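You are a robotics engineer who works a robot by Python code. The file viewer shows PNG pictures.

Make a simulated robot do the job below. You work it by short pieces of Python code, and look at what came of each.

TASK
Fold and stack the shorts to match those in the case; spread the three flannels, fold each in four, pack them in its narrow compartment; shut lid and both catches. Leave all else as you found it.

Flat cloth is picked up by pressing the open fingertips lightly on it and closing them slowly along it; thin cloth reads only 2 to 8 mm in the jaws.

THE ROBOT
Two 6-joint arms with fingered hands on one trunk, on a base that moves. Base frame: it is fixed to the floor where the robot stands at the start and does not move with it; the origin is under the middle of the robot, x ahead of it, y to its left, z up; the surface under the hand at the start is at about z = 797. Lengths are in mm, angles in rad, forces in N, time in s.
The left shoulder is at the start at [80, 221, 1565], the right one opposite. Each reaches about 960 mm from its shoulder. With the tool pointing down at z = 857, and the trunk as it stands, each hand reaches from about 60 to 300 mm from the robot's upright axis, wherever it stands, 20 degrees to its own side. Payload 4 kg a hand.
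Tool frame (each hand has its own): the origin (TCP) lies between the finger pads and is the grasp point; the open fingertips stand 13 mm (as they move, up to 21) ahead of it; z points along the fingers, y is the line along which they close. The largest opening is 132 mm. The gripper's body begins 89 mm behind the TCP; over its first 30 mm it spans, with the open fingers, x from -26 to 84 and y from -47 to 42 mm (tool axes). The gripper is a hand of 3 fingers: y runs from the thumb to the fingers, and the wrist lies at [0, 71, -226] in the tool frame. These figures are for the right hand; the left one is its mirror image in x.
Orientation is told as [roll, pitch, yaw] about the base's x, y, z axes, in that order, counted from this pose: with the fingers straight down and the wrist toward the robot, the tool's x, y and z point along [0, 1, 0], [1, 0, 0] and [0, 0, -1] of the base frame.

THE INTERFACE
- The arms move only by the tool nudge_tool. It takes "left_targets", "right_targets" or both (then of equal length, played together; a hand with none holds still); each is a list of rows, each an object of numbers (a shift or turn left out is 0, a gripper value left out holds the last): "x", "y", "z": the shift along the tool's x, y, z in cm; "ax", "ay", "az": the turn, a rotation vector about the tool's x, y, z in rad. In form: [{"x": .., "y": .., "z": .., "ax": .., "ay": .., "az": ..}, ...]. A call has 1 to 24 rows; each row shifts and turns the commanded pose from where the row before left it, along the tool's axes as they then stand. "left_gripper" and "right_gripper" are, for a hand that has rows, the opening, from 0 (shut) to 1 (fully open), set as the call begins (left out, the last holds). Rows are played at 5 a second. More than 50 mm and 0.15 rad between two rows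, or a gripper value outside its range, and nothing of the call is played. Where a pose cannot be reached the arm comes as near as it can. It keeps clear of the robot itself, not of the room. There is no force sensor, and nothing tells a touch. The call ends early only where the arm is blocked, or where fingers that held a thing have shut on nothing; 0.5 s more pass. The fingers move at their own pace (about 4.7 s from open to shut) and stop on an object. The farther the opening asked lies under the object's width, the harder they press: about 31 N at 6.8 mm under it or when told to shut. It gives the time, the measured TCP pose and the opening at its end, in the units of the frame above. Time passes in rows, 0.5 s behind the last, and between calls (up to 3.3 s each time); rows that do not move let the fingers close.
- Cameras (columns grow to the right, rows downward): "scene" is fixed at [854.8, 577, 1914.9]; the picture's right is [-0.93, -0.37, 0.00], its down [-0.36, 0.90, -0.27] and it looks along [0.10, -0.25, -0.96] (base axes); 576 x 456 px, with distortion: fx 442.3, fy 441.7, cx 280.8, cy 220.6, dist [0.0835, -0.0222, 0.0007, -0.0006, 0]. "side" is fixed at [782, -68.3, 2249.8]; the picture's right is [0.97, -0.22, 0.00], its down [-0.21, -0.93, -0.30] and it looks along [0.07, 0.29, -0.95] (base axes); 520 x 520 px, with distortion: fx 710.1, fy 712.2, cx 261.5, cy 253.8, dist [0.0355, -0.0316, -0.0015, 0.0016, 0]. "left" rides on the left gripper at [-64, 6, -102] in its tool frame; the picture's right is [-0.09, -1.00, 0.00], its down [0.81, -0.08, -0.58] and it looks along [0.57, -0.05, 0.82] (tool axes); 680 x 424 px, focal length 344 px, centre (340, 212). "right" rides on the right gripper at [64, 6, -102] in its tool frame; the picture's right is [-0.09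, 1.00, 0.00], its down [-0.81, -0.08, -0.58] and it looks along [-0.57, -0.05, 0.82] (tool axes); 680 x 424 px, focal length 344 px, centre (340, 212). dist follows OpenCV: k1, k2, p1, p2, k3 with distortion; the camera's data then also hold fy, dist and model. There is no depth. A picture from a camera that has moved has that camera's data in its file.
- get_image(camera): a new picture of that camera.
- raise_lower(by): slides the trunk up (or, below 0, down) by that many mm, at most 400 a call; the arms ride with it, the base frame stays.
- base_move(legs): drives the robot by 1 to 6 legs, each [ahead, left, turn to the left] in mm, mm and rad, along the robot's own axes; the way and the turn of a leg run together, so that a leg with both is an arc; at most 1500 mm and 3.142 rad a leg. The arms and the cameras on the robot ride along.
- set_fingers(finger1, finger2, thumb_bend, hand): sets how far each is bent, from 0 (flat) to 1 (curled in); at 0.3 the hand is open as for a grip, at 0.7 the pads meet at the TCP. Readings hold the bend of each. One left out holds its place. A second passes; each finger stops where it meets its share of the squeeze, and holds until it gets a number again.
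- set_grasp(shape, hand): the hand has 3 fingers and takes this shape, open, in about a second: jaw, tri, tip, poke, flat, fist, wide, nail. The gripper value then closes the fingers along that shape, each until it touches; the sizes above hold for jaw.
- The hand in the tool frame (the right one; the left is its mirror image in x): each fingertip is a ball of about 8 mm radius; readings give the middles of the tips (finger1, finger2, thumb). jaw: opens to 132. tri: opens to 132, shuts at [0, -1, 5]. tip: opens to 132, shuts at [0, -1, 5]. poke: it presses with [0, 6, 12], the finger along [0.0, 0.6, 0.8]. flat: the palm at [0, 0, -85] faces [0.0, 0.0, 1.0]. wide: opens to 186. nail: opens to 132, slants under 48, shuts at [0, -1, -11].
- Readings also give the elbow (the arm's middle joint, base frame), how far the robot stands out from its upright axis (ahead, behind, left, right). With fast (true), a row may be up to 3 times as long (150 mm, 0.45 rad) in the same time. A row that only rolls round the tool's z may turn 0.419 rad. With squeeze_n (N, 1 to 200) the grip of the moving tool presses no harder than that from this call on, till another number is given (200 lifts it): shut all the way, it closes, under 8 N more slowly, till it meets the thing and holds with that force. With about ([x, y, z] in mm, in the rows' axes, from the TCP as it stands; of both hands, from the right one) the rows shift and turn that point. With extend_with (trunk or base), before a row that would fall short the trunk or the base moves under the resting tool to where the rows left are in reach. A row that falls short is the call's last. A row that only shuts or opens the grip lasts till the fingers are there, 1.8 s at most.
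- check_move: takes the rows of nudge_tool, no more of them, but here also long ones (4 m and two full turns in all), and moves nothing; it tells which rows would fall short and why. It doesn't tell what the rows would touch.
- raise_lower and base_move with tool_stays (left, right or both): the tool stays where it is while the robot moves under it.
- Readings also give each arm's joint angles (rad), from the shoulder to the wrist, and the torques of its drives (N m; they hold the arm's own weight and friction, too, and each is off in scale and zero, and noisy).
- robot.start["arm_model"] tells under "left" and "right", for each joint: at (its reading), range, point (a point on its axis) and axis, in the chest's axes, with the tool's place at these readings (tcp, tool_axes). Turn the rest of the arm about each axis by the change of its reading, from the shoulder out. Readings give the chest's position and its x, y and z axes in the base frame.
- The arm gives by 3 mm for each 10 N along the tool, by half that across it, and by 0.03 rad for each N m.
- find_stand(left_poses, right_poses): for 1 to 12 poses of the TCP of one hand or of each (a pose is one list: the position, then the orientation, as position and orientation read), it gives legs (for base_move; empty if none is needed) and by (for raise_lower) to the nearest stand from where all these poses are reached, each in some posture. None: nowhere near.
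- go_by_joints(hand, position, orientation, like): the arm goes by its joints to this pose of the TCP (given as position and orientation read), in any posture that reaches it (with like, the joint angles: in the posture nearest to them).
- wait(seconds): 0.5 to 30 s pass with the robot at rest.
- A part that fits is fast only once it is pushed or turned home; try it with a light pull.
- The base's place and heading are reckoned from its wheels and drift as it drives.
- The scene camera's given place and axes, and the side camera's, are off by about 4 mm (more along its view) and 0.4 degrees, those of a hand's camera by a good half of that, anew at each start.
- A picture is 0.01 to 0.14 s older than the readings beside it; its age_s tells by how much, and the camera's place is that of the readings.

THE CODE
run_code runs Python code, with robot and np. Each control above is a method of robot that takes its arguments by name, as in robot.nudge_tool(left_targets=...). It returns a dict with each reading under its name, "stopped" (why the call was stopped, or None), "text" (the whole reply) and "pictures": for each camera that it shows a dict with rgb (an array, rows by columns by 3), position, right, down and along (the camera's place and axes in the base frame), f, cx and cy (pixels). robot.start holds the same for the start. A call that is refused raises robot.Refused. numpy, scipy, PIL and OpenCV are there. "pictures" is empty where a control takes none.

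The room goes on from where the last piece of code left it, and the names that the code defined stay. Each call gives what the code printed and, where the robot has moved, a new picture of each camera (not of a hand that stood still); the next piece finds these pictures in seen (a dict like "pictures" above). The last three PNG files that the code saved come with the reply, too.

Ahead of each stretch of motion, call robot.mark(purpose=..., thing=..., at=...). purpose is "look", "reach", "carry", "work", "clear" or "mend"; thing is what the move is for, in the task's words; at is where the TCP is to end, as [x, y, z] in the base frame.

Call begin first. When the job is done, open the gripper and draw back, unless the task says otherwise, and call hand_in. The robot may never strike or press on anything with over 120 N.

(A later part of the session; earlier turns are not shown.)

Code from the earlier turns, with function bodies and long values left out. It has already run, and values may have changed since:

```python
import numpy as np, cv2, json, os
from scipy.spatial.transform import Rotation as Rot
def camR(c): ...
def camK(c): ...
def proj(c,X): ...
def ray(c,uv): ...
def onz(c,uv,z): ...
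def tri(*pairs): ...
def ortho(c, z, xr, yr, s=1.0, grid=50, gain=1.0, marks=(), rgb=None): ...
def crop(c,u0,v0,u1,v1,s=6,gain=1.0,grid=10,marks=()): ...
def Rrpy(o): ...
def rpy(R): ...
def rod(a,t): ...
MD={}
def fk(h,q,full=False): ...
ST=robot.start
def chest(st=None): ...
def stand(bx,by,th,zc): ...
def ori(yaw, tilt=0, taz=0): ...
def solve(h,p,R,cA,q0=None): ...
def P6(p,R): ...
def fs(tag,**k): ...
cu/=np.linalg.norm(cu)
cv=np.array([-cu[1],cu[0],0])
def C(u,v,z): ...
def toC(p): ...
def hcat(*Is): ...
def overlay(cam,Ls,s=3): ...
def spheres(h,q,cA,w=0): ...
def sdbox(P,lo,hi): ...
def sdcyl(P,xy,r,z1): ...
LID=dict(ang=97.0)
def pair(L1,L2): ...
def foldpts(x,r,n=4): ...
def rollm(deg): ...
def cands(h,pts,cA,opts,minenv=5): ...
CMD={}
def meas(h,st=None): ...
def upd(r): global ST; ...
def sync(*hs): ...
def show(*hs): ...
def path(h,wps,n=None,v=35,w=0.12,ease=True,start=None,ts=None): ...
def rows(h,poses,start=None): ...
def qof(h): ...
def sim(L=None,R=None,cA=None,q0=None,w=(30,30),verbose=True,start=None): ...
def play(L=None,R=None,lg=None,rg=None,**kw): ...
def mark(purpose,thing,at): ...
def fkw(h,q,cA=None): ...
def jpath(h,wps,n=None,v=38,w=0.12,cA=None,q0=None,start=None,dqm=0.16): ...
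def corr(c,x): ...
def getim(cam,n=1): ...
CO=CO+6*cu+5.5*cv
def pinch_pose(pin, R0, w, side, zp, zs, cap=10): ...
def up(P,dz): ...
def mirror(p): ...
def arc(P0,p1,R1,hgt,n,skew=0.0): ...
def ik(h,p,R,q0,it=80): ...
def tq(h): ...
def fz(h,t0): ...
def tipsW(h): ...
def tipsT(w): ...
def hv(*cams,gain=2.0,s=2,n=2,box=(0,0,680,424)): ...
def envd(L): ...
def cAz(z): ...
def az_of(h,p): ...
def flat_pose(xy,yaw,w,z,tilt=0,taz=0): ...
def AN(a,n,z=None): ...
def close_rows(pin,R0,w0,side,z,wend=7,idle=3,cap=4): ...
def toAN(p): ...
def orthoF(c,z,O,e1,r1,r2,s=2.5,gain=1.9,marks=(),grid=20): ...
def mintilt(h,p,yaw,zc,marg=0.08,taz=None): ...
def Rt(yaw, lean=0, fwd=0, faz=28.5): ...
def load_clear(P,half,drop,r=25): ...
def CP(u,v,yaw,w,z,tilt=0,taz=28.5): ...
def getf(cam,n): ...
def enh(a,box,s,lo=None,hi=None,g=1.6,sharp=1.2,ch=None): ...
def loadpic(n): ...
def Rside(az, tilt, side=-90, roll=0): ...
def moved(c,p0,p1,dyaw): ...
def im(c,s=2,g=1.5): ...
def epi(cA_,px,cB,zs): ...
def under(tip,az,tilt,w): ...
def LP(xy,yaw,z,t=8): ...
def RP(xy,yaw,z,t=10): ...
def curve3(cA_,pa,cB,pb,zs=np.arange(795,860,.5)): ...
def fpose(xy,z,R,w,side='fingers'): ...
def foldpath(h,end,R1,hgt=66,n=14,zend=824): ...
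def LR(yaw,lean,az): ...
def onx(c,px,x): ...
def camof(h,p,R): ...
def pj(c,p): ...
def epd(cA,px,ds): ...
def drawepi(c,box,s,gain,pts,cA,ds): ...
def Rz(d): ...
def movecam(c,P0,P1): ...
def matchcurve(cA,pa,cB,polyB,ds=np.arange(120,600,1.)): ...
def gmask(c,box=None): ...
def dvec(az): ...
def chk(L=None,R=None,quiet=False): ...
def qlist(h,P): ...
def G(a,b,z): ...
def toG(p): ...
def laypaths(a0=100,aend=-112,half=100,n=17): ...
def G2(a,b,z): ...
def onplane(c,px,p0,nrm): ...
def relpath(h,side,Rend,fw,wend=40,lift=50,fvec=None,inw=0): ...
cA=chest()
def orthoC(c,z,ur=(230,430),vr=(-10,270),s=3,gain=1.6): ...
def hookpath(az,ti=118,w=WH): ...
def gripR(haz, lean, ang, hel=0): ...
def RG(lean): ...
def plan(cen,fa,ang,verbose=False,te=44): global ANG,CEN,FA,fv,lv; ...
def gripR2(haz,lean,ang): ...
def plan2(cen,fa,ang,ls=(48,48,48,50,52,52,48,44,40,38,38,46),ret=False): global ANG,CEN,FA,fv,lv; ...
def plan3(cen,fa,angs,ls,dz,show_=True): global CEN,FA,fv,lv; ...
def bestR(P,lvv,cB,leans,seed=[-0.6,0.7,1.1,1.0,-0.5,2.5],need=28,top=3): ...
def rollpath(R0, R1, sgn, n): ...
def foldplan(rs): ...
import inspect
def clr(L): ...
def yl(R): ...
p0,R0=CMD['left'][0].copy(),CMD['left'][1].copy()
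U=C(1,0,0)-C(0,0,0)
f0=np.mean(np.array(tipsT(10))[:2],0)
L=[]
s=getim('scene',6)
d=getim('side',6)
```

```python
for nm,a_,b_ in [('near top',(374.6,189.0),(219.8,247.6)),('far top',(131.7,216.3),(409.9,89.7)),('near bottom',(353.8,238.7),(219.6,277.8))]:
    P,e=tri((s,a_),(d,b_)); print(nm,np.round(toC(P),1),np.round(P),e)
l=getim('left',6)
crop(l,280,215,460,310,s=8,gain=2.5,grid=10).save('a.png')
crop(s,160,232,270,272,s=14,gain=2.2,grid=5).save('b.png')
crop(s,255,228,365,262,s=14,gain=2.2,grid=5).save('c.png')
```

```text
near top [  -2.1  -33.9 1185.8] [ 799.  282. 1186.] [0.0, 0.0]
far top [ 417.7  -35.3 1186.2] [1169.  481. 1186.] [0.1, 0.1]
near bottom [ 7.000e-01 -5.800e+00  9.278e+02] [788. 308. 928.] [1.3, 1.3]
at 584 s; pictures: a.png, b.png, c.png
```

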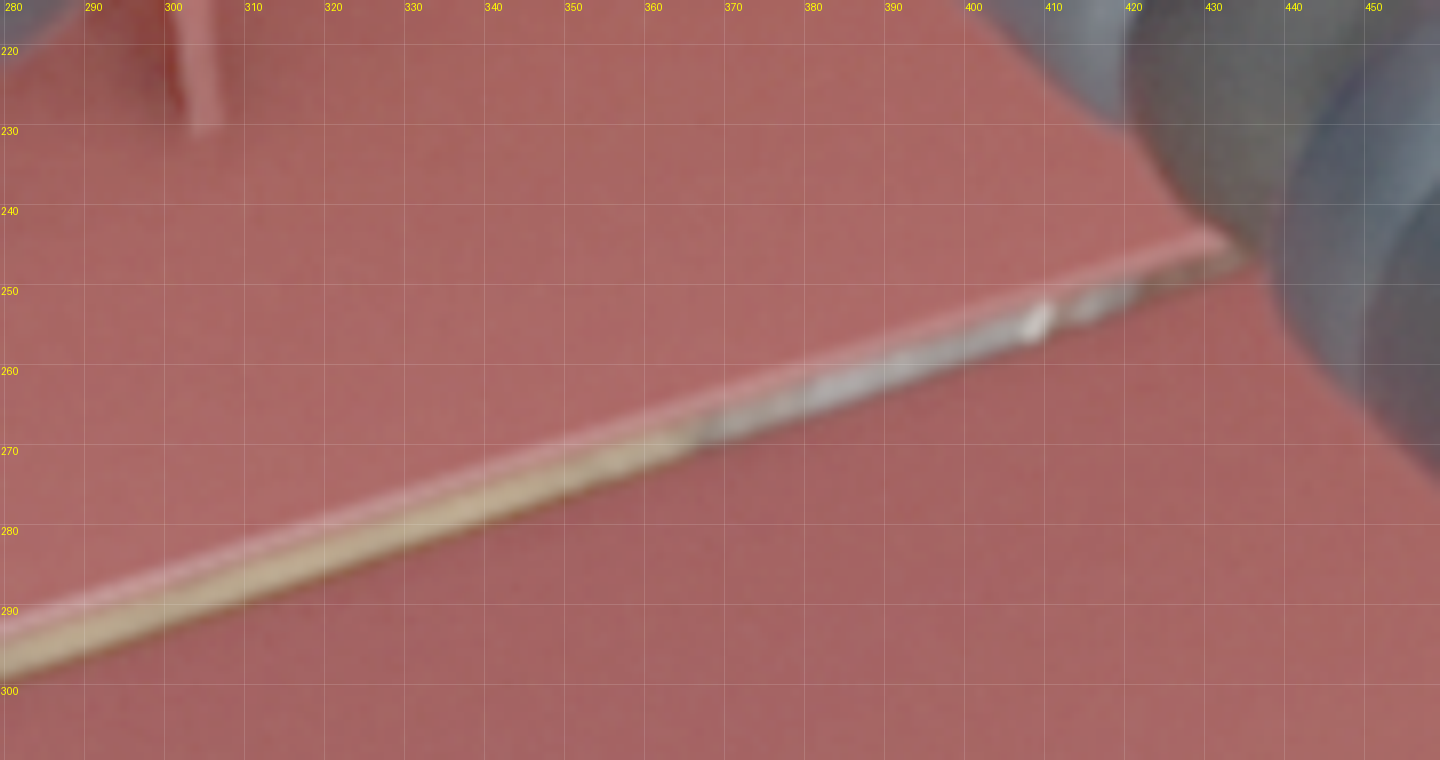

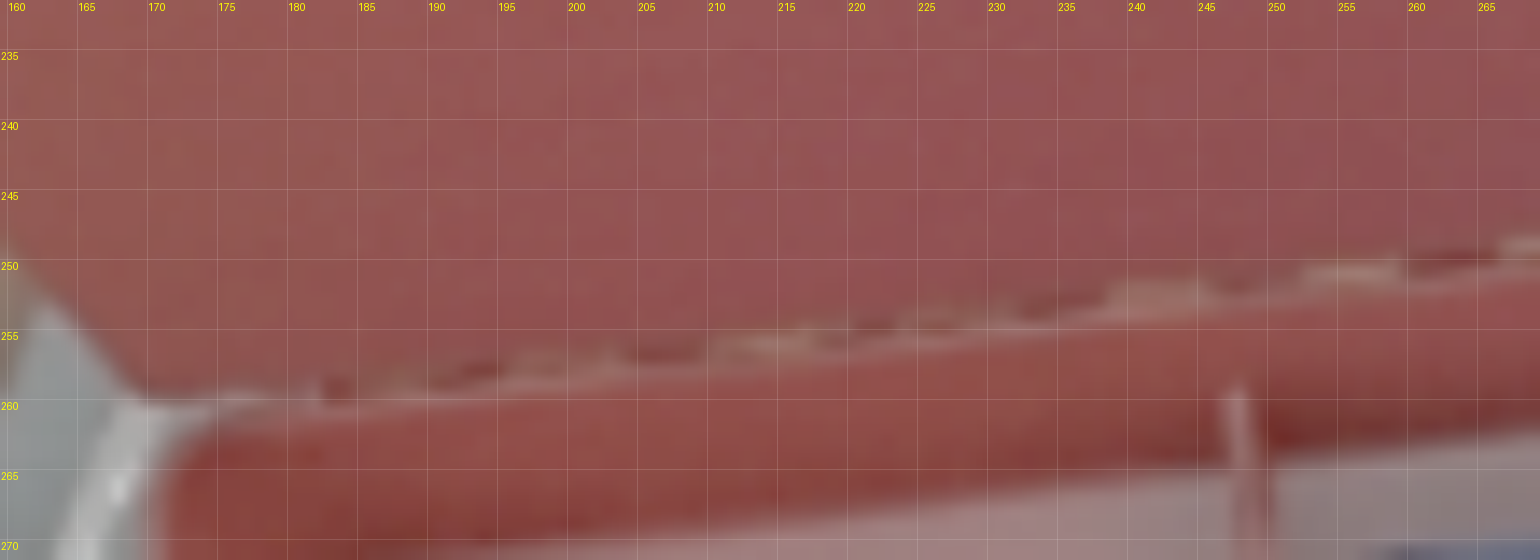

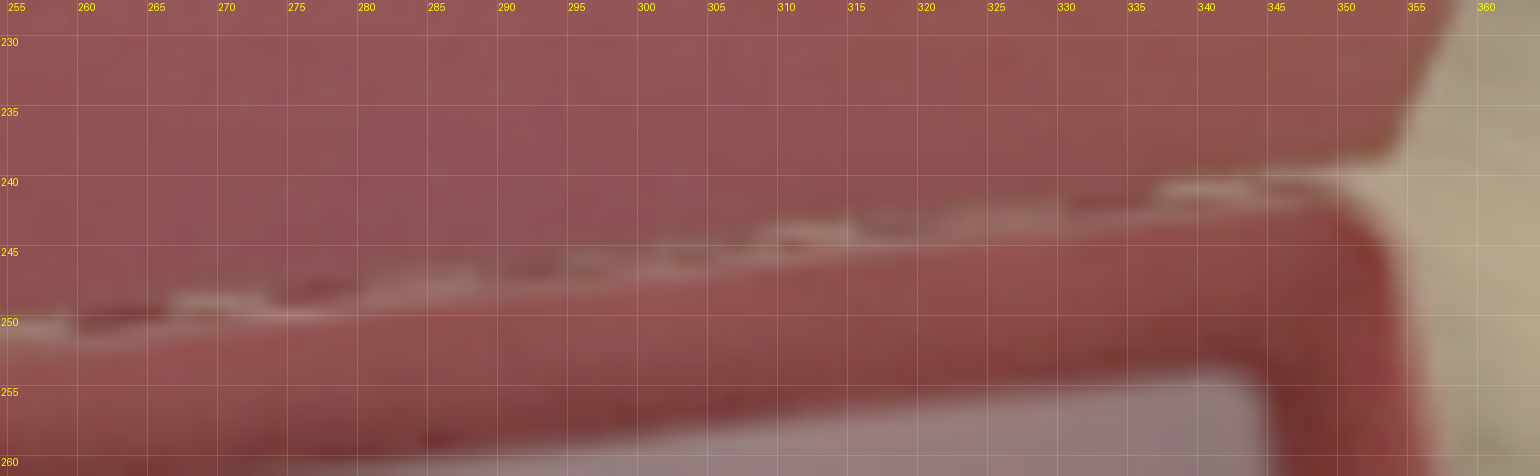

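```python
HV,HZ=-3.0,925.0
EU=C(1,0,0)-C(0,0,0); EV=C(0,1,0)-C(0,0,0); EZ=np.array([0,0,1.])
def lidax(ang):
    a=np.radians(ang); return EV*np.cos(a)+EZ*np.sin(a), -EV*np.sin(a)+EZ*np.cos(a)
def toL(P,ang):
    er,en=lidax(ang); D=np.array(P)-C(0,HV,HZ); return np.array([D@EU,D@er,D@en])
def fromL(u,r,n,ang):
    er,en=lidax(ang); return C(0,HV,HZ)+u*EU+r*er+n*en
def onplane(c,uv,P0,nrm):
    o=np.array(c['position'],float); dd=onz(c,uv,0)-o
    t=((P0-o)@nrm)/(dd@nrm); return o+t*dd
A0=96.4
er,en=lidax(A0)
for uv in ((295.6,193),(335.2,160)):
    print('post base',toL(onplane(d,uv,fromL(0,0,5,A0),en),A0).round(1))
for P in (C(164,-59.5,1136.6),C(251.8,-60.3,1142.1),C(-2.1,-33.9,1185.8),C(417.7,-35.3,1186.2),C(0.7,-5.8,927.8)): print(toL(P,A0).round(1))
```

```text
post base [163.9 214.8   5. ]
post base [255.6 213.2   5. ]
[164.  216.6  32.6]
[251.8 222.1  32.7]
[ -2.1 262.6   1.6]
[417.7 263.2   3. ]
[0.7 3.1 2.5]
at 584 s; pictures: none, as the robot has not moved
```

```python
def lidR(ang,a,b=0):
    er,en=lidax(ang); z=np.cos(np.radians(a))*EU-np.sin(np.radians(a))*en; y=er; x=np.cross(y,z)
    R=np.c_[x,y,z]
    return R@rod(np.array([1.,0,0]),np.radians(b))
HR=217.0
def lidpose(ang,a,u=170,n=28,b=0,back=0,r=None):
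    R=lidR(ang,a,b); return fromL(u,HR if r is None else r,n,ang)-R[:,2]*(5+back),R
cA0=chest()
print('shoulder',(fk('left',qof('left'),True)[2][1]+[4,0,-2])@cA0[1].T+cA0[0])
for dz in (0,-100):
  cAx=(cA0[0]+[0,0,dz],cA0[1])
  for a in (30,45,60,75,90):
    p,R=lidpose(A0,a); q,e,m=solve('left',p,R,cAx); 
    Q=[q]; em=e; mm=m
    for ang in np.linspace(A0,0,20)[1:]:
        p,R=lidpose(ang,a); q,e,m=solve('left',p,R,cAx,q); Q.append(q); em=max(em,e); mm=min(mm,m)
    Q=np.array(Q)
    print(dz,a,round(em,3),round(mm,2),Q[0].round(2),Q[10].round(2),Q[-1].round(2),np.abs(Q[:,4]).min().round(2))
```

```text
shoulder [ 335.51712518  134.2649017  1316.68728345]
0 30 0.0 0.26 [ 0.5   0.51  1.74 -0.79 -1.65  0.64] [ 1.07  0.46  1.97  0.23 -1.7   0.85] [ 1.45  0.37  1.57  1.08 -1.43  0.82] 1.43
0 45 0.0 0.12 [ 0.46  0.64  1.5  -0.95 -1.74  0.9 ] [ 0.99  0.59  1.86  0.07 -1.88  1.05] [ 1.42  0.5   1.52  0.95 -1.61  1.08] 1.61
0 60 0.012 0.0 [ 0.45  0.79  1.19 -1.03 -1.84  1.18] [ 0.94  0.73  1.68 -0.05 -2.01  1.22] [ 1.39  0.65  1.37  0.85 -1.77  1.26] 1.77
0 75 0.127 0.0 [ 0.46  1.02  0.75 -1.01 -1.92  1.52] [ 0.92  0.87  1.43 -0.11 -2.01  1.39] [ 1.35  0.82  1.12  0.78 -1.89  1.38] 1.89
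0 90 0.172 0.0 [ 0.49  1.17  0.46 -0.92 -2.01  1.82] [ 0.92  1.04  1.1  -0.12 -2.01  1.57] [ 1.32  1.05  0.68  0.7  -1.91  1.42] 1.89
-100 30 0.0 0.04 [ 0.5   0.68  1.79 -0.82 -1.81  0.47] [ 1.07  0.66  2.    0.25 -1.93  0.91] [ 1.45  0.47  1.72  1.06 -1.55  1.05] 1.55
-100 45 0.105 0.0 [ 0.46  0.78  1.56 -0.99 -1.86  0.72] [ 0.99  0.79  1.87  0.07 -2.01  1.07] [ 1.42  0.61  1.63  0.97 -1.74  1.27] 1.74
-100 60 0.242 0.0 [ 0.45  0.92  1.27 -1.09 -1.94  1.  ] [ 0.94  0.92  1.67 -0.05 -2.01  1.21] [ 1.39  0.77  1.46  0.9  -1.91  1.43] 1.91
-100 75 0.332 0.0 [ 0.46  1.11  0.87 -1.09 -2.01  1.33] [ 0.92  1.06  1.41 -0.13 -2.01  1.37] [ 1.35  0.93  1.21  0.84 -2.01  1.54] 2.01
-100 90 0.721 0.0 [ 0.49  1.3   0.46 -0.99 -2.01  1.69] [ 0.92  1.87  0.16 -0.09 -1.73  1.67] [ 1.32  1.62  0.16  0.66 -1.75  1.26] 1.72
at 584 s; pictures: none, as the robot has not moved
```

```python
from scipy.optimize import minimize
from scipy.interpolate import CubicSpline
import time
LID['ang']=A0; CAT={'near':0.0,'far':0.0}
def envall(L):
    P=L[:,:3]; r=L[:,3]; Q=np.c_[(P-CO)@cu,(P-CO)@cv,P[:,2]]; o={}
    o['table']=sdbox(P,[615,-540,760],[1300,770,797])-r
    if LID['ang']>1:
        o['wall_hinge']=sdbox(Q,[0,0,797],[418,7,924])-r; o['wall_front']=sdbox(Q,[0,250,797],[418,259,924])-r
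        o['wall_near']=sdbox(Q,[0,0,797],[8,258,924])-r; o['wall_far']=sdbox(Q,[411,0,797],[418,258,924])-r
        o['fill']=sdbox(Q,[0,0,797],[418,258,885])-r
    else: o['case']=sdbox(Q,[0,0,797],[418,259,924])-r
    a=np.radians(LID['ang']); dv=Q[:,1]-HV; dz=Q[:,2]-HZ
    Q2=np.c_[Q[:,0],dv*np.cos(a)+dz*np.sin(a),-dv*np.sin(a)+dz*np.cos(a)]
    o['lid']=sdbox(Q2,[-2,2,0],[419,263,5])-r; o['handle']=sdbox(Q2,[160,HR-4,0],[258,HR+4,37])-r
    o['bottle']=sdcyl(P,[736,-277],32,1062)-r
    o['back']=1185-0.035*(P[:,1]-300)+np.where(P[:,1]>560,-40,15)-P[:,0]-r; o['leftwall']=755+0.03*(P[:,0]-600)-P[:,1]-r
    o['cab']=sdbox(P,[-300,360,0],[380,760,900])-r
    return o
def envd(L):
    m={k:float(v.min()) for k,v in envall(L).items()}; k=min(m,key=m.get); return m[k],k
def optpath(h,qa,qb,cAx,w=30,K=3,clear=40,init=None,N=26,it=40,skip=(0,0)):
    lo,hi=MD[h]['rng'].T; lo=lo+0.1; hi=hi-0.1; lo[1]=-0.15
    tk=np.linspace(0,1,K+2); tt=np.linspace(0,1,N)
    x0=(np.array([qa+(qb-qa)*t for t in tk[1:-1]]) if init is None else np.array(init)).ravel()
    da=envd(spheres(h,qa,cAx,w))[0]; db=envd(spheres(h,qb,cAx,w))[0]
    need=np.minimum(clear,np.minimum(da+tt*250,db+(1-tt)*250))
    def Qs(x,t=tt): return CubicSpline(tk,np.vstack([qa,x.reshape(K,6),qb]),bc_type='natural')(t)
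    def cost(x):
        Q=Qs(x); c=0; Ps=[]
        for i,q in enumerate(Q):
            S=spheres(h,q,cAx,w); Ps.append(S[-1,:3])
            dmin=np.min(np.array(list(envall(S).values())),axis=0)
            c+=np.sum(np.maximum(0,need[i]-dmin)**2)/300
        Ps=np.array(Ps)
        c+=N*np.sum((np.diff(Q,axis=0)*[1,1,1,.6,.6,.4])**2)+N*np.sum((np.diff(Ps,axis=0)/300)**2)
        c+=100*np.sum(np.maximum(0,lo-Q)**2+np.maximum(0,Q-hi)**2)
        return c
    res=minimize(cost,x0,method='L-BFGS-B',options=dict(maxiter=it,eps=1e-4))
    return res.fun,(lambda t,x=res.x:Qs(x,t)),res.x.reshape(K,6)
def rows_of(h,f,cAx,end,start=None,v=38,w=0.12,dqm=0.17,n=None):
    p0,R0=start or CMD[h]; tt=np.linspace(0,1,161); Q=f(tt); F=[fkw(h,q,cAx) for q in Q]
    dd=[max(np.linalg.norm(F[i+1][0]-F[i][0])/v,Rot.from_matrix(F[i+1][1]@F[i][1].T).magnitude()/w,np.abs(Q[i+1]-Q[i]).max()/dqm) for i in range(160)]
    cs=np.r_[0,np.cumsum(dd)]
    if n is None: n=int(np.ceil(cs[-1]))+2
    sp=np.ones(n)
    if n>=5: sp[0]=.4;sp[1]=.8;sp[-1]=.35;sp[-2]=.7
    ts=np.interp(np.cumsum(sp)/sp.sum()*cs[-1],cs,tt); dp=p0-F[0][0]; dr=Rot.from_matrix(R0@F[0][1].T).as_rotvec(); out=[]
    for t in ts:
        p,R=fkw(h,f(t),cAx); out.append((p+dp*(1-t),Rot.from_rotvec(dr*(1-t)).as_matrix()@R))
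    out[-1]=(np.array(end[0],float),end[1]); return out
AG=44
PRE=lidpose(A0,AG,back=50)
qa=qof('left'); qb,e,m=solve('left',*PRE,cA0,[0.46,0.64,1.5,-0.95,-1.74,0.9]); print(qb.round(2),e,m,toC(PRE[0]))
t0=time.time()
inits={'side':[[1.15,0.15,2.2,0.2,-1.4,2.4],[0.85,0.15,2.45,-0.2,-1.6,1.8],[0.45,0.35,2.2,-0.7,-1.7,1.3]],
       'over':[[1.1,0.8,1.7,0.1,-1.2,2.3],[0.8,1.0,1.7,-0.3,-1.3,1.8],[0.5,0.85,1.7,-0.7,-1.5,1.3]]}
OPT={}
for k,ini in inits.items():
    c_,f,X=optpath('left',qa,qb,cA0,w=40,init=ini,it=25); OPT[k]=(f,X)
    L=rows_of('left',f,cA0,PRE); print(k,round(c_,2),X.round(2),time.time()-t0)
    sim(L=L,w=(40,40)); print([np.round(toC(p)).astype(int).tolist() for p,R in L])
```

```text
[ 0.37  0.59  1.57 -0.98 -1.81  0.91] 3.8703696348234844e-05 0.20177396270691017 [ 130.43631098  -92.98236621 1133.26770288]
side 6.28 [[ 0.96  0.69  1.74  0.03 -1.28  2.35]
 [ 0.75  0.71  1.91 -0.23 -1.43  1.87]
 [ 0.45  0.63  1.86 -0.52 -1.57  1.27]] 15.671178579330444
left n 28 {'err': 0.0, 'marg': 0.158, 'env': (34, 'handle', 25), 'dq': 0.094, 'step': 25.925, 'rot': 0.114, 'sing': 1.099} q [ 0.37  0.59  1.57 -0.98 -1.81  0.91]
arm gap (167, 24)
[[221, 128, 1019], [222, 124, 1033], [223, 119, 1052], [222, 113, 1072], [222, 108, 1094], [220, 102, 1116], [216, 96, 1140], [212, 90, 1164], [205, 82, 1188], [198, 72, 1210], [190, 59, 1227], [183, 43, 1238], [177, 23, 1245], [172, 2, 1247], [167, -20, 1247], [163, -41, 1244], [158, -62, 1239], [154, -80, 1232], [150, -96, 1223], [147, -107, 1212], [145, -114, 1201], [143, -117, 1188], [141, -116, 1176], [139, -112, 1165], [137, -106, 1153], [134, -100, 1143], [132, -95, 1136], [130, -93, 1133]]
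over 5.99 [[ 0.97  0.68  1.76  0.13 -1.31  2.35]
 [ 0.72  0.77  1.85 -0.17 -1.5   1.87]
 [ 0.41  0.69  1.69 -0.67 -1.6   1.32]] 29.137413263320923
left n 27 {'err': 0.0, 'marg': 0.161, 'env': (34, 'handle', 24), 'dq': 0.09, 'step': 28.779, 'rot': 0.116, 'sing': 1.101} q [ 0.37  0.59  1.57 -0.98 -1.81  0.91]
arm gap (164, 22)
[[221, 127, 1020], [220, 121, 1035], [219, 114, 1055], [217, 106, 1075], [216, 98, 1097], [214, 88, 1120], [211, 77, 1145], [208, 65, 1171], [204, 52, 1196], [199, 37, 1217], [195, 21, 1233], [190, 4, 1242], [187, -13, 1245], [183, -29, 1244], [180, -46, 1240], [176, -61, 1235], [172, -76, 1229], [167, -90, 1221], [163, -102, 1213], [158, -111, 1204], [153, -117, 1194], [149, -119, 1184], [145, -118, 1172], [140, -112, 1160], [136, -104, 1147], [132, -97, 1138], [130, -93, 1133]]
at 584 s; pictures: none, as the robot has not moved
```

```python
f,X=OPT['over']
L=rows_of('left',f,cA0,PRE,w=0.135,n=24)
q,rep,pm=sim(L=L,w=(44,40))
qq=qof('left'); out=[]
for p,R in L:
    qq,e,m=solve('left',p,R,cA0,qq); e_=envd(spheres('left',qq,cA0,44)); out.append((round(e_[0]),e_[1]))
print(out)
ok=chk(L=L); print(ok)
if ok and rep['left']['rot']<0.15 and min(o[0] for o in out)>25:
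    mark('reach','lid handle',PRE[0])
    r=play(L=L,lg=44); show('left')
    l=getim('left',4); crop(l,0,0,680,424,s=2,gain=1.8,grid=40).save('a.png')
```

```text
left n 24 {'err': 0.0, 'marg': 0.166, 'env': (35, 'handle', 21), 'dq': 0.102, 'step': 32.613, 'rot': 0.132, 'sing': 1.103} q [ 0.37  0.59  1.57 -0.98 -1.81  0.91]
arm gap (164, 20)
[(106, 'lid'), (95, 'lid'), (81, 'lid'), (66, 'lid'), (52, 'lid'), (42, 'lid'), (42, 'lid'), (40, 'lid'), (40, 'lid'), (44, 'lid'), (42, 'lid'), (40, 'lid'), (39, 'lid'), (43, 'lid'), (43, 'lid'), (44, 'lid'), (49, 'lid'), (54, 'lid'), (55, 'handle'), (49, 'handle'), (42, 'handle'), (35, 'handle'), (35, 'handle'), (36, 'handle')]
True
left [ 943.7  293.4 1128.8] err [ 0.1  0.3 -4.5] [ 0.002 -0.    -0.003] w 44.3 tips [[-12.1, 30.9, 4.8], [12.0, 30.1, 4.2], [-0.5, -31.1, 3.7]] q [0.375, 0.581, 0.0, 1.573, -0.979, -1.798, 0.918] tq [0.05, 19.21, -0.71, 7.98, -0.63, 0.6, 0.02]
t 589.5 stopped None chest [164.0, -25.1, 1318.6] base [159.4, -23.3, -0.486]
at 589 s; pictures: scene, left, side, a.png
```

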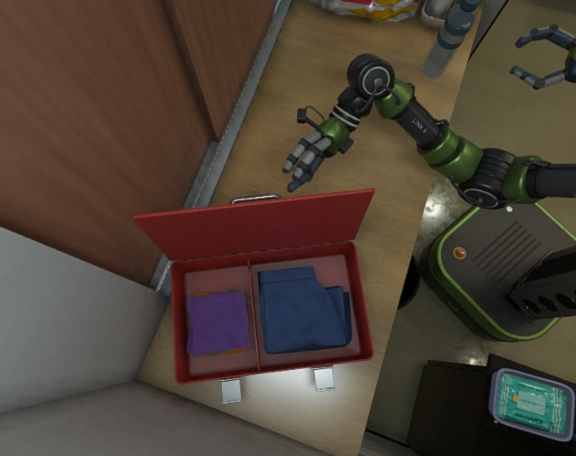

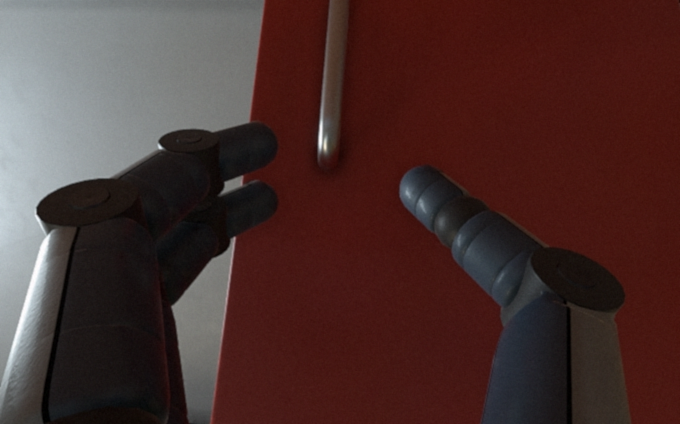

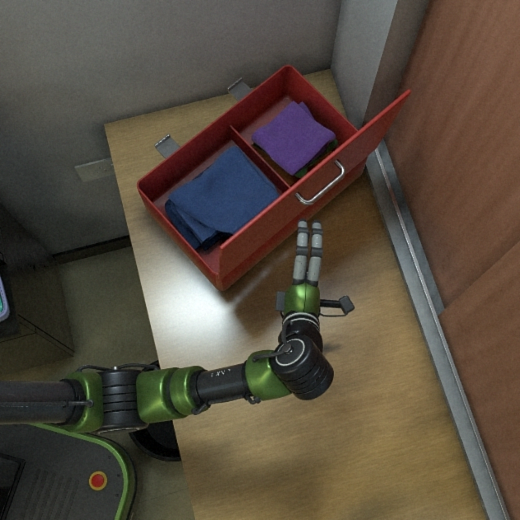

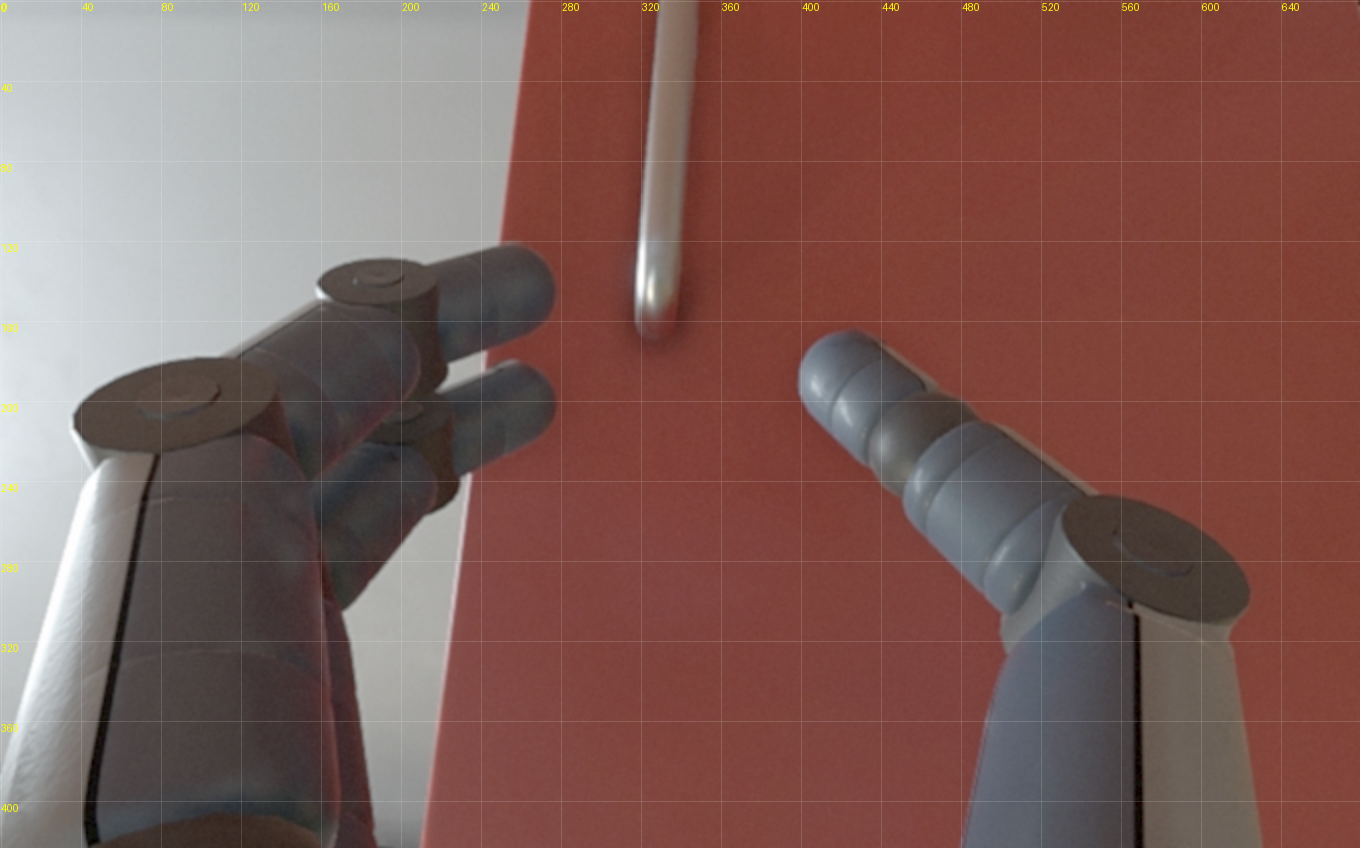

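```python
er,en=lidax(A0)
for uv in ((338.4,0),(334.5,55),(330.5,110),(328.5,140)):
    print('bar',toL(onplane(l,uv,fromL(0,0,32.6,A0),en),A0).round(1))
print('post base',toL(onplane(l,(327,160),fromL(0,0,5,A0),en),A0).round(1))
for uv in ((264.5,0),(250,120),(229,290),(211.5,424)):
    print('edge',toL(onplane(l,uv,fromL(0,0,2.5,A0),en),A0).round(1))
s=getim('scene',6); d=getim('side',6)
P,e=tri((l,(328.3,148)),(d,(306,201.5))); print('corner arc',toL(P,A0).round(1),e)
print('tcp',toL(meas('left')[0],A0).round(1),toL(CMD['left'][0],A0).round(1))
orthoC(s,865,ur=(-20,440),vr=(-10,330),s=3,gain=1.8).save('a.png')
orthoC(d,865,ur=(-20,440),vr=(-10,330),s=3,gain=1.8).save('b.png')
```

```text
bar [239.2 216.7  32.6]
bar [208.2 216.6  32.6]
bar [179.2 216.5  32.6]
bar [164.2 216.4  32.6]
post base [164.3 216.3   5. ]
edge [261.4 260.5   2.5]
edge [184.5 260.3   2.5]
edge [ 92.8 260.2   2.5]
edge [ 31.7 260.6   2.5]
corner arc [164.8 216.6  26.9] [2.1, 2.1]
tcp [130.6 212.5  66.5] [130.4 217.   66.2]
at 589 s; pictures: a.png, b.png
```

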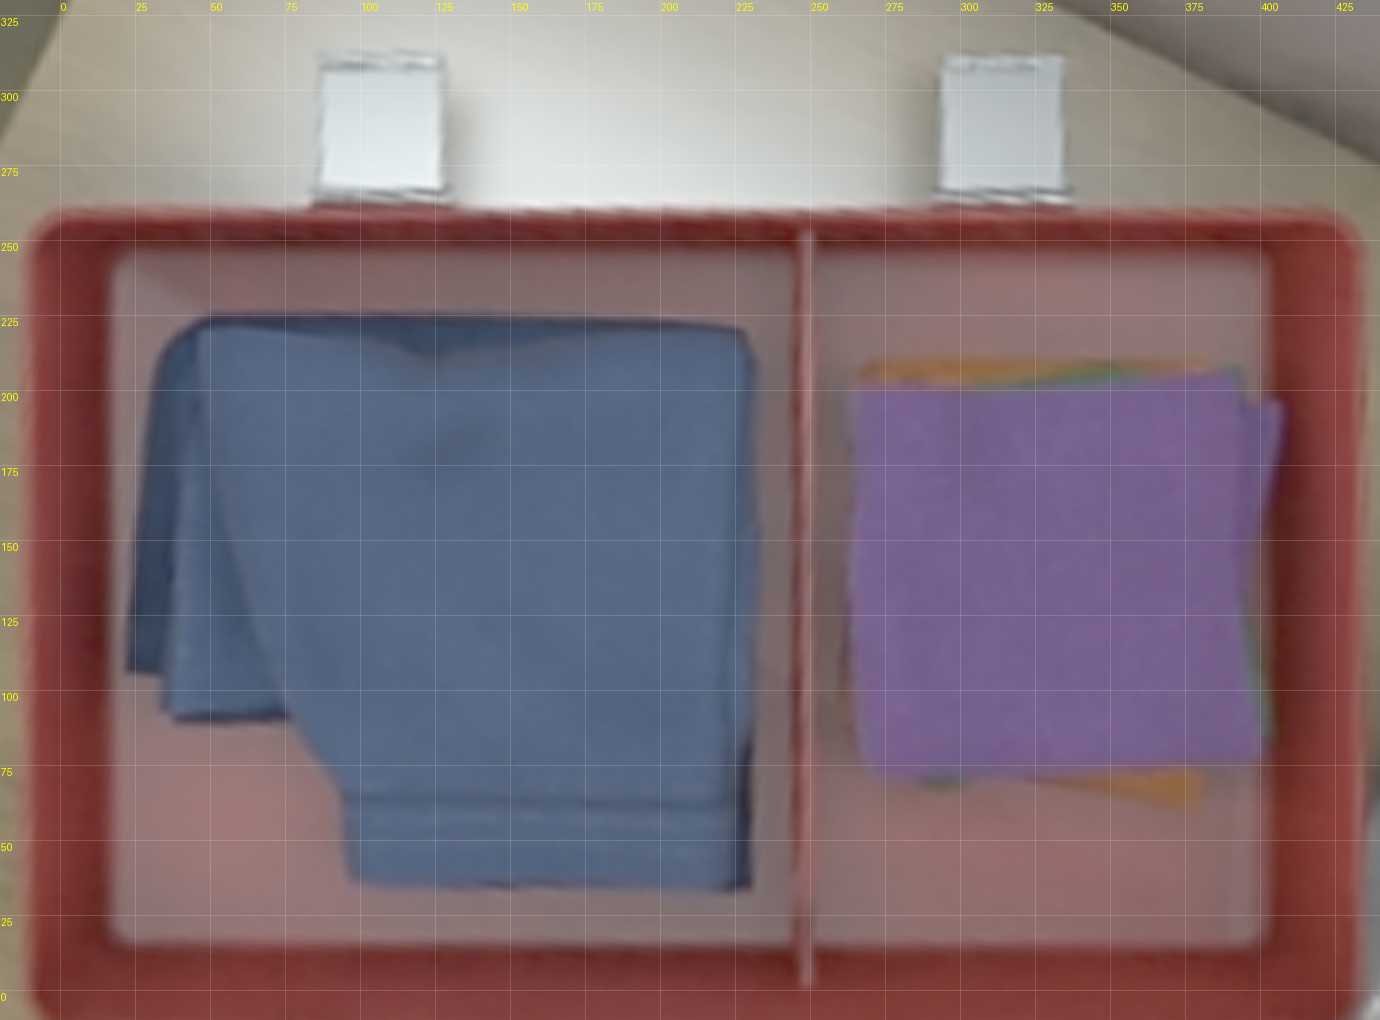

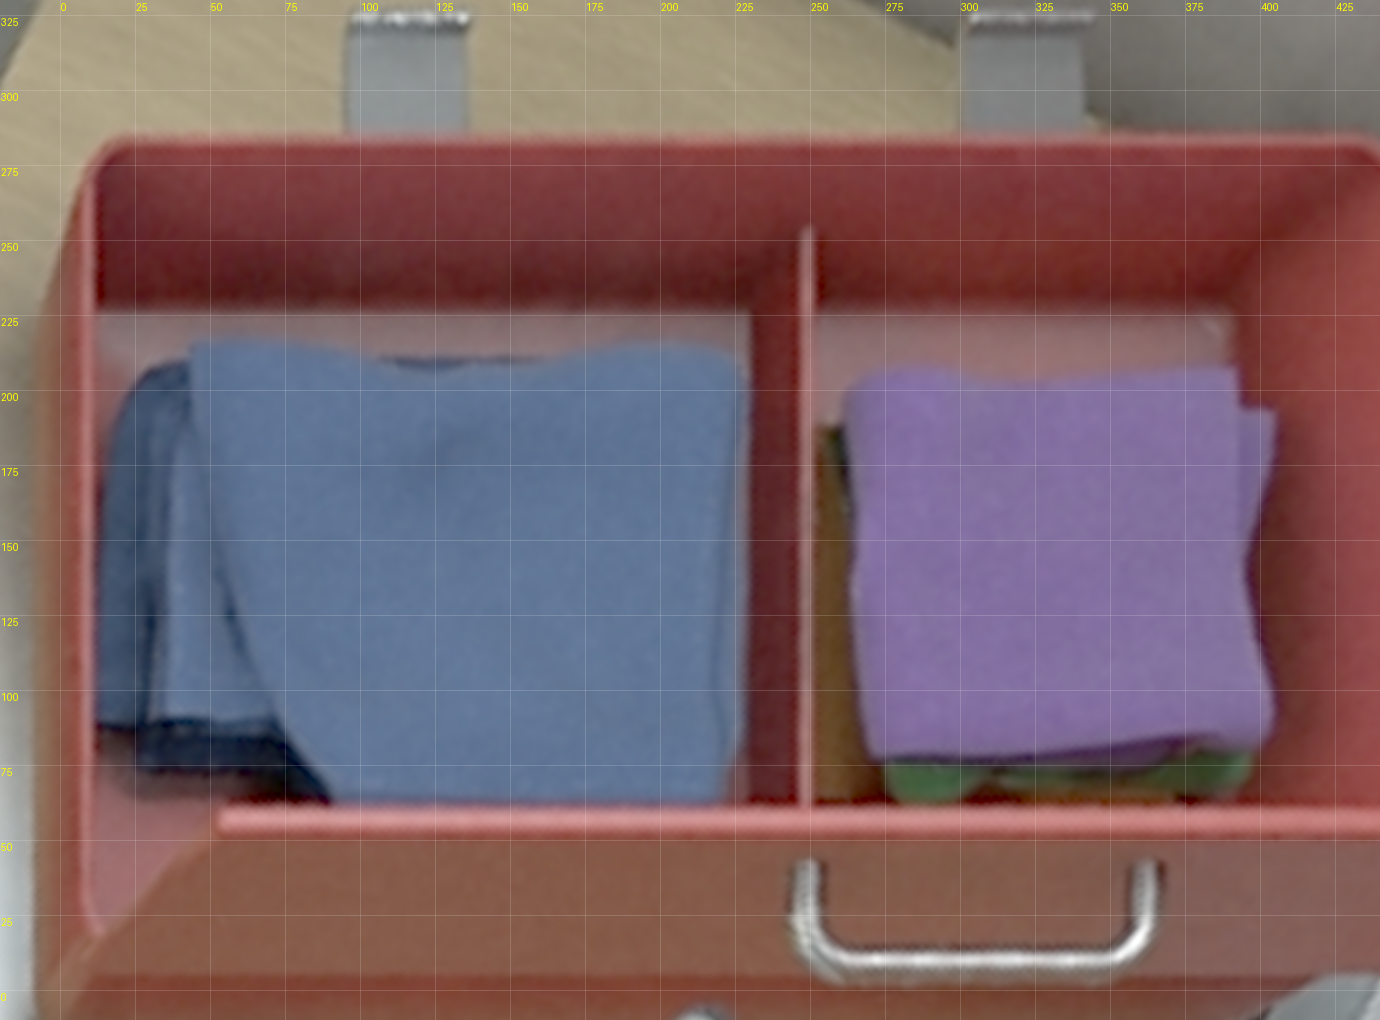

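```python
sync()
HR=216.8
G=lidpose(A0,AG,u=170.2,n=26.9)
G=(G[0]+G[1][:,1]*0.4,G[1])
L=path('left',[G],n=6)
q,rep,pm=sim(L=L,w=(30,40))
assert chk(L=L)
mark('reach','lid handle',G[0])
r=play(L=L,lg=26); show('left'); print(toL(meas('left')[0],A0).round(1),[toL(t,A0).round(1) for t in tipsW('left')])
l=getim('left',3); crop(l,200,40,500,280,s=4,gain=2,grid=20).save('a.png')
d=getim('side',3); crop(d,280,150,360,240,s=9,gain=1.6,grid=10).save('b.png')
```

```text
left n 6 {'err': 0.0, 'marg': 0.218, 'env': (4, 'lid', 5), 'dq': 0.021, 'step': 12.049, 'rot': 0.001, 'sing': 1.736} q [ 0.47  0.63  1.52 -0.94 -1.74  0.88]
arm gap (169, 0)
left [ 958.4  341.  1137.4] err [-0.1 -0.7 -0.1] [ 0.001 -0.001 -0.001] w 25.9 tips [[-13.0, 20.6, 5.1], [12.2, 19.7, 5.6], [0.7, -21.6, 3.1]] q [0.463, 0.621, 0.0, 1.531, -0.939, -1.737, 0.878] tq [0.1, 19.94, -0.85, 8.33, -0.42, 0.79, -0.1]
t 591.0 stopped None chest [164.1, -24.9, 1318.6] base [159.4, -23.3, -0.486]
[166.2 217.2  30.9] [array([178.9, 237.8,  36.7]), array([161.8, 236.9,  18.3]), array([168. , 195.6,  28.3])]
at 591 s; pictures: scene, left, side, a.png, b.png
```

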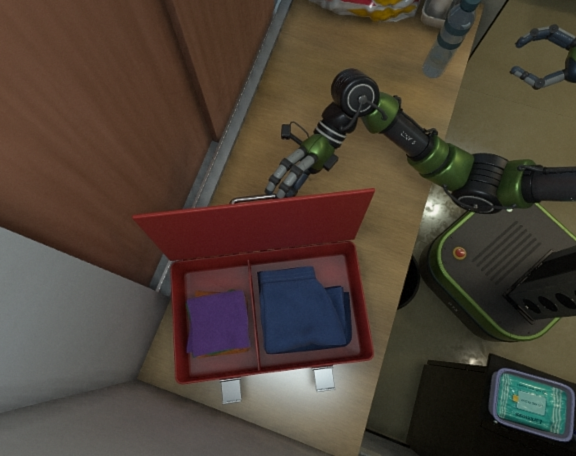

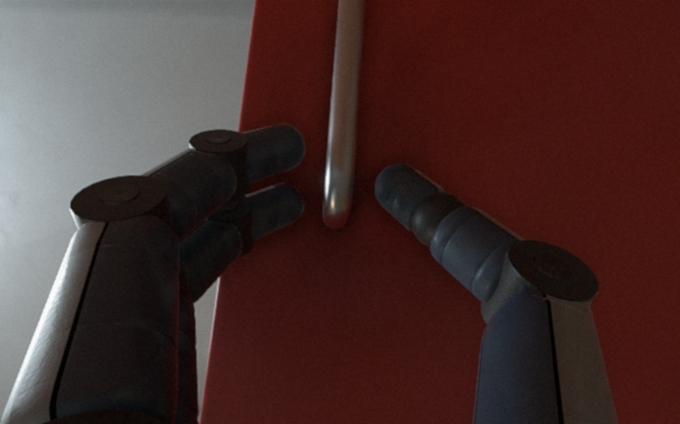

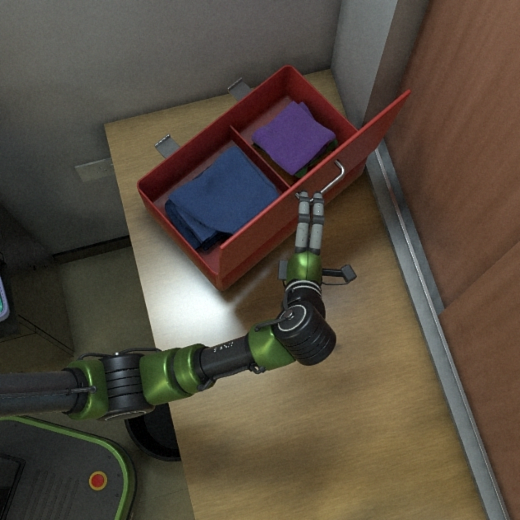

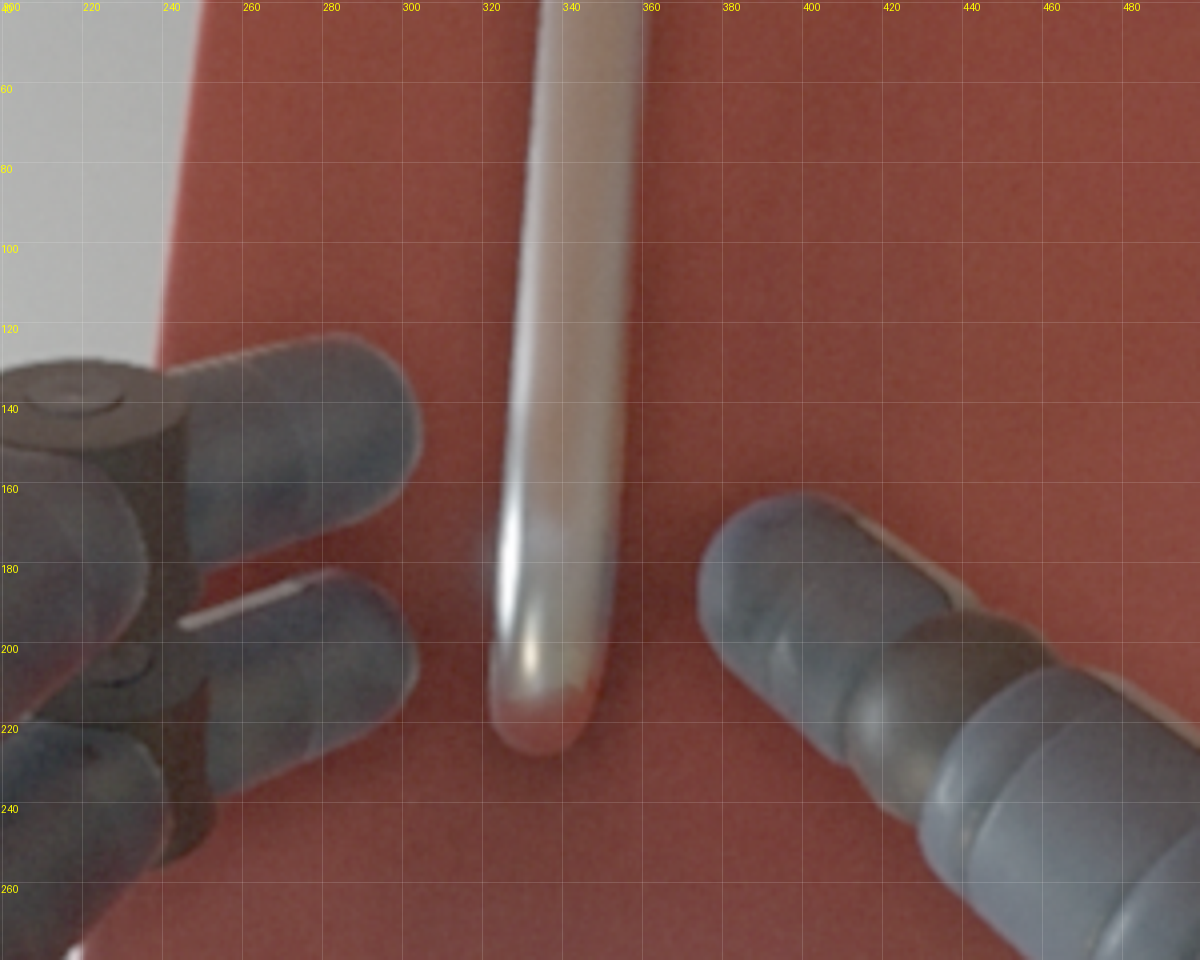

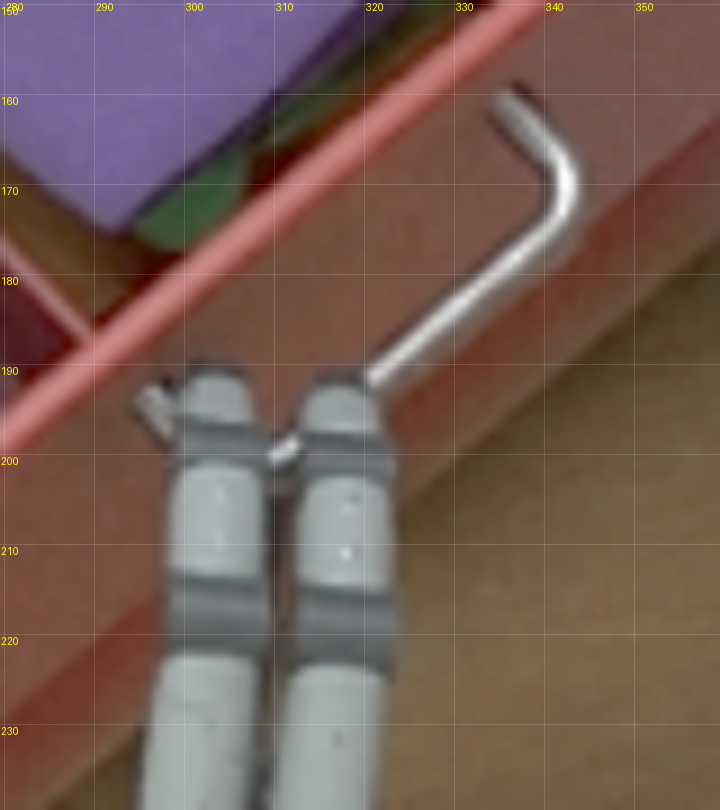

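```python
p0,R0=CMD['left']
p1=p0+R0[:,2]*2.0
L=[(p1,R0)]*6
mark('reach','lid handle',p1)
r=play(L=L,lg=0,squeeze_n=24); show('left'); print(toL(meas('left')[0],A0).round(1),[toL(t,A0).round(1) for t in tipsW('left')])
l=getim('left',3); crop(l,200,40,500,280,s=4,gain=2,grid=20).save('a.png')
```

```text
left [ 959.4  344.6 1137.6] err [ 0.3  1.  -0. ] [ 0.004 -0.001 -0.002] w 5.4 tips [[-11.6, 10.0, 5.0], [12.7, 9.4, 4.9], [0.3, -9.4, 2.7]] q [0.469, 0.623, 0.0, 1.525, -0.937, -1.73, 0.876] tq [-1.01, 18.22, -0.84, 7.55, -0.21, 0.45, 0.03]
t 592.6 stopped None chest [164.1, -24.4, 1318.6] base [159.4, -23.3, -0.486]
[168.8 217.1  28.2] [array([180.4, 227.1,  33.2]), array([163.5, 226.5,  15.7]), array([170.6, 207.7,  26.1])]
at 593 s; pictures: scene, left, side, a.png
```

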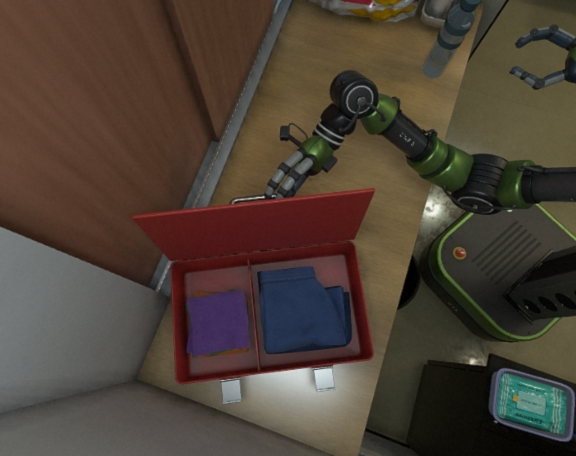

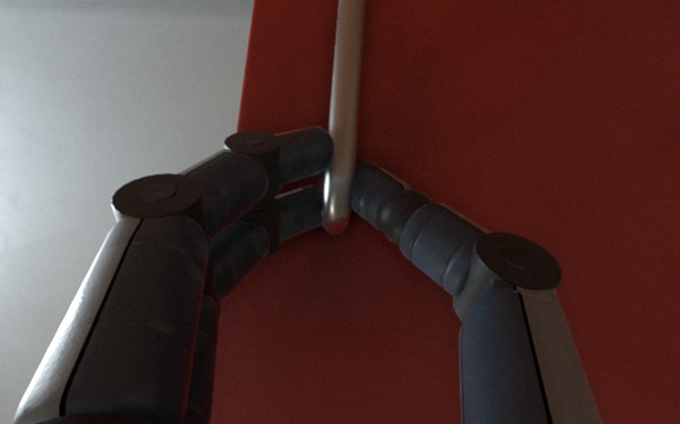

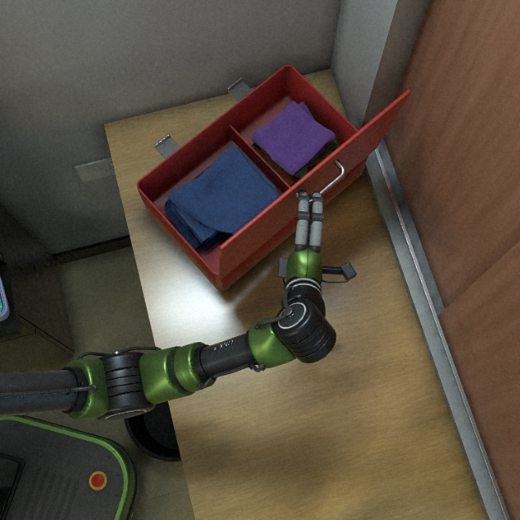

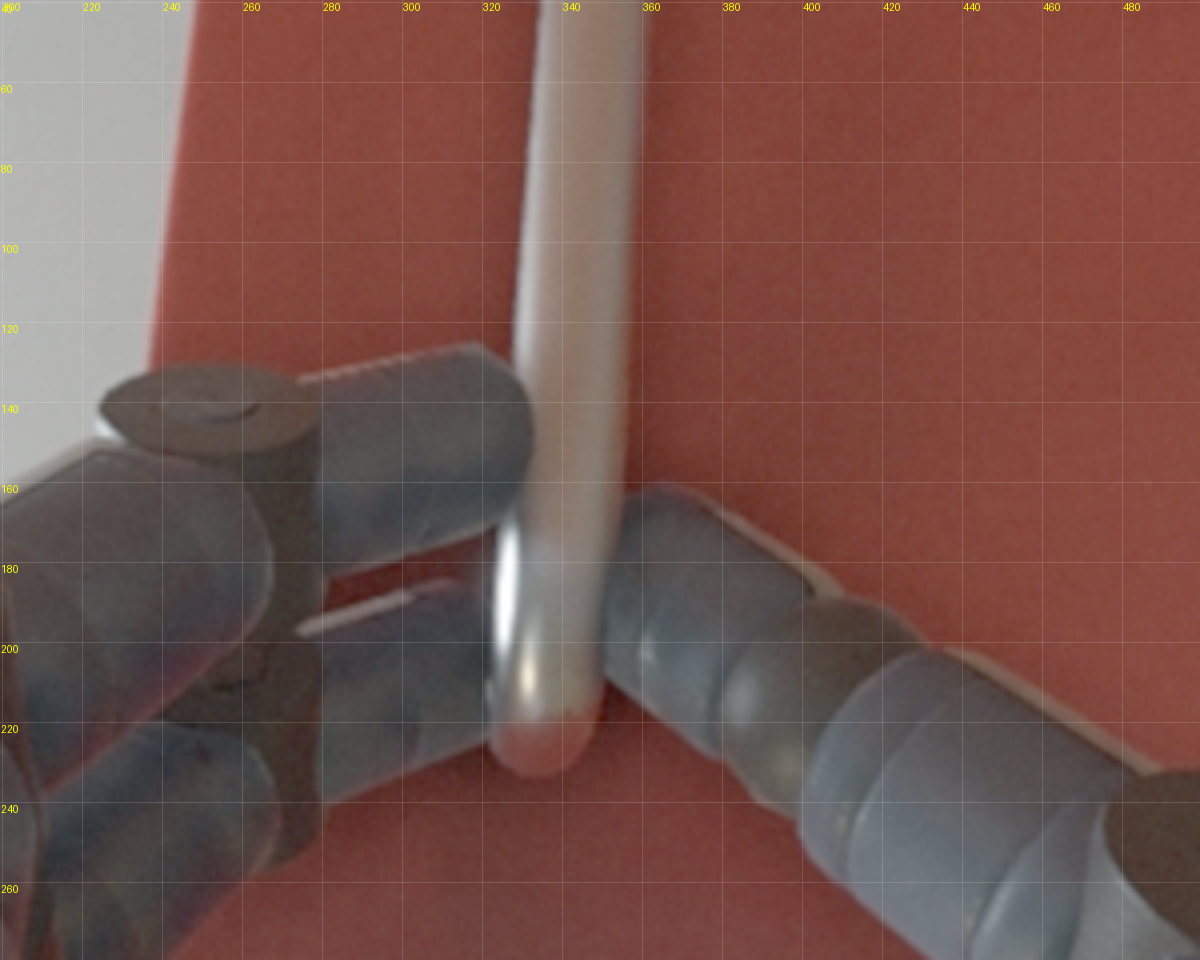

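```python
GP=(CMD['left'][0].copy(),CMD['left'][1].copy())
H0=C(0,HV,HZ)
def swing(ang):
    Rr=rod(EU,np.radians(ang-A0)); return H0+Rr@(GP[0]-H0),Rr@GP[1]
print(toL(swing(30)[0],30),toL(GP[0],A0))
def angs(a,b,n,ein=True,eout=True):
    sp=np.ones(n)
    if ein: sp[0]=.4; sp[1]=.8
    if eout: sp[-1]=.4; sp[-2]=.75
    return a+(b-a)*np.cumsum(sp)/sp.sum()
full=[swing(a) for a in np.linspace(A0,0,24)]
print(chk(L=full))
L=[swing(a) for a in angs(A0,65,9)]
assert chk(L=L)
mark('work','lid',swing(0)[0])
r=play(L=L); show('left'); LID['ang']=65
l=getim('left',3); crop(l,200,40,500,280,s=4,gain=2,grid=20).save('a.png')
```

```text
[168.0419806  217.2         28.98397511] [168.0419806  217.2         28.98397511]
True
left [ 902.8  448.7 1133.6] err [ 0.2  0.9 -0.5] [ 0.001  0.001 -0.001] w 5.8 tips [[-11.6, 10.0, 5.0], [12.7, 9.4, 4.9], [0.4, -10.2, 3.1]] q [0.771, 0.602, 0.0, 1.831, -0.344, -1.864, 0.922] tq [-0.34, 18.38, -0.78, 8.2, 0.16, 0.75, 0.01]
t 594.9 stopped None chest [164.1, -23.7, 1318.5] base [159.4, -23.3, -0.486]
at 595 s; pictures: scene, left, side, a.png
```

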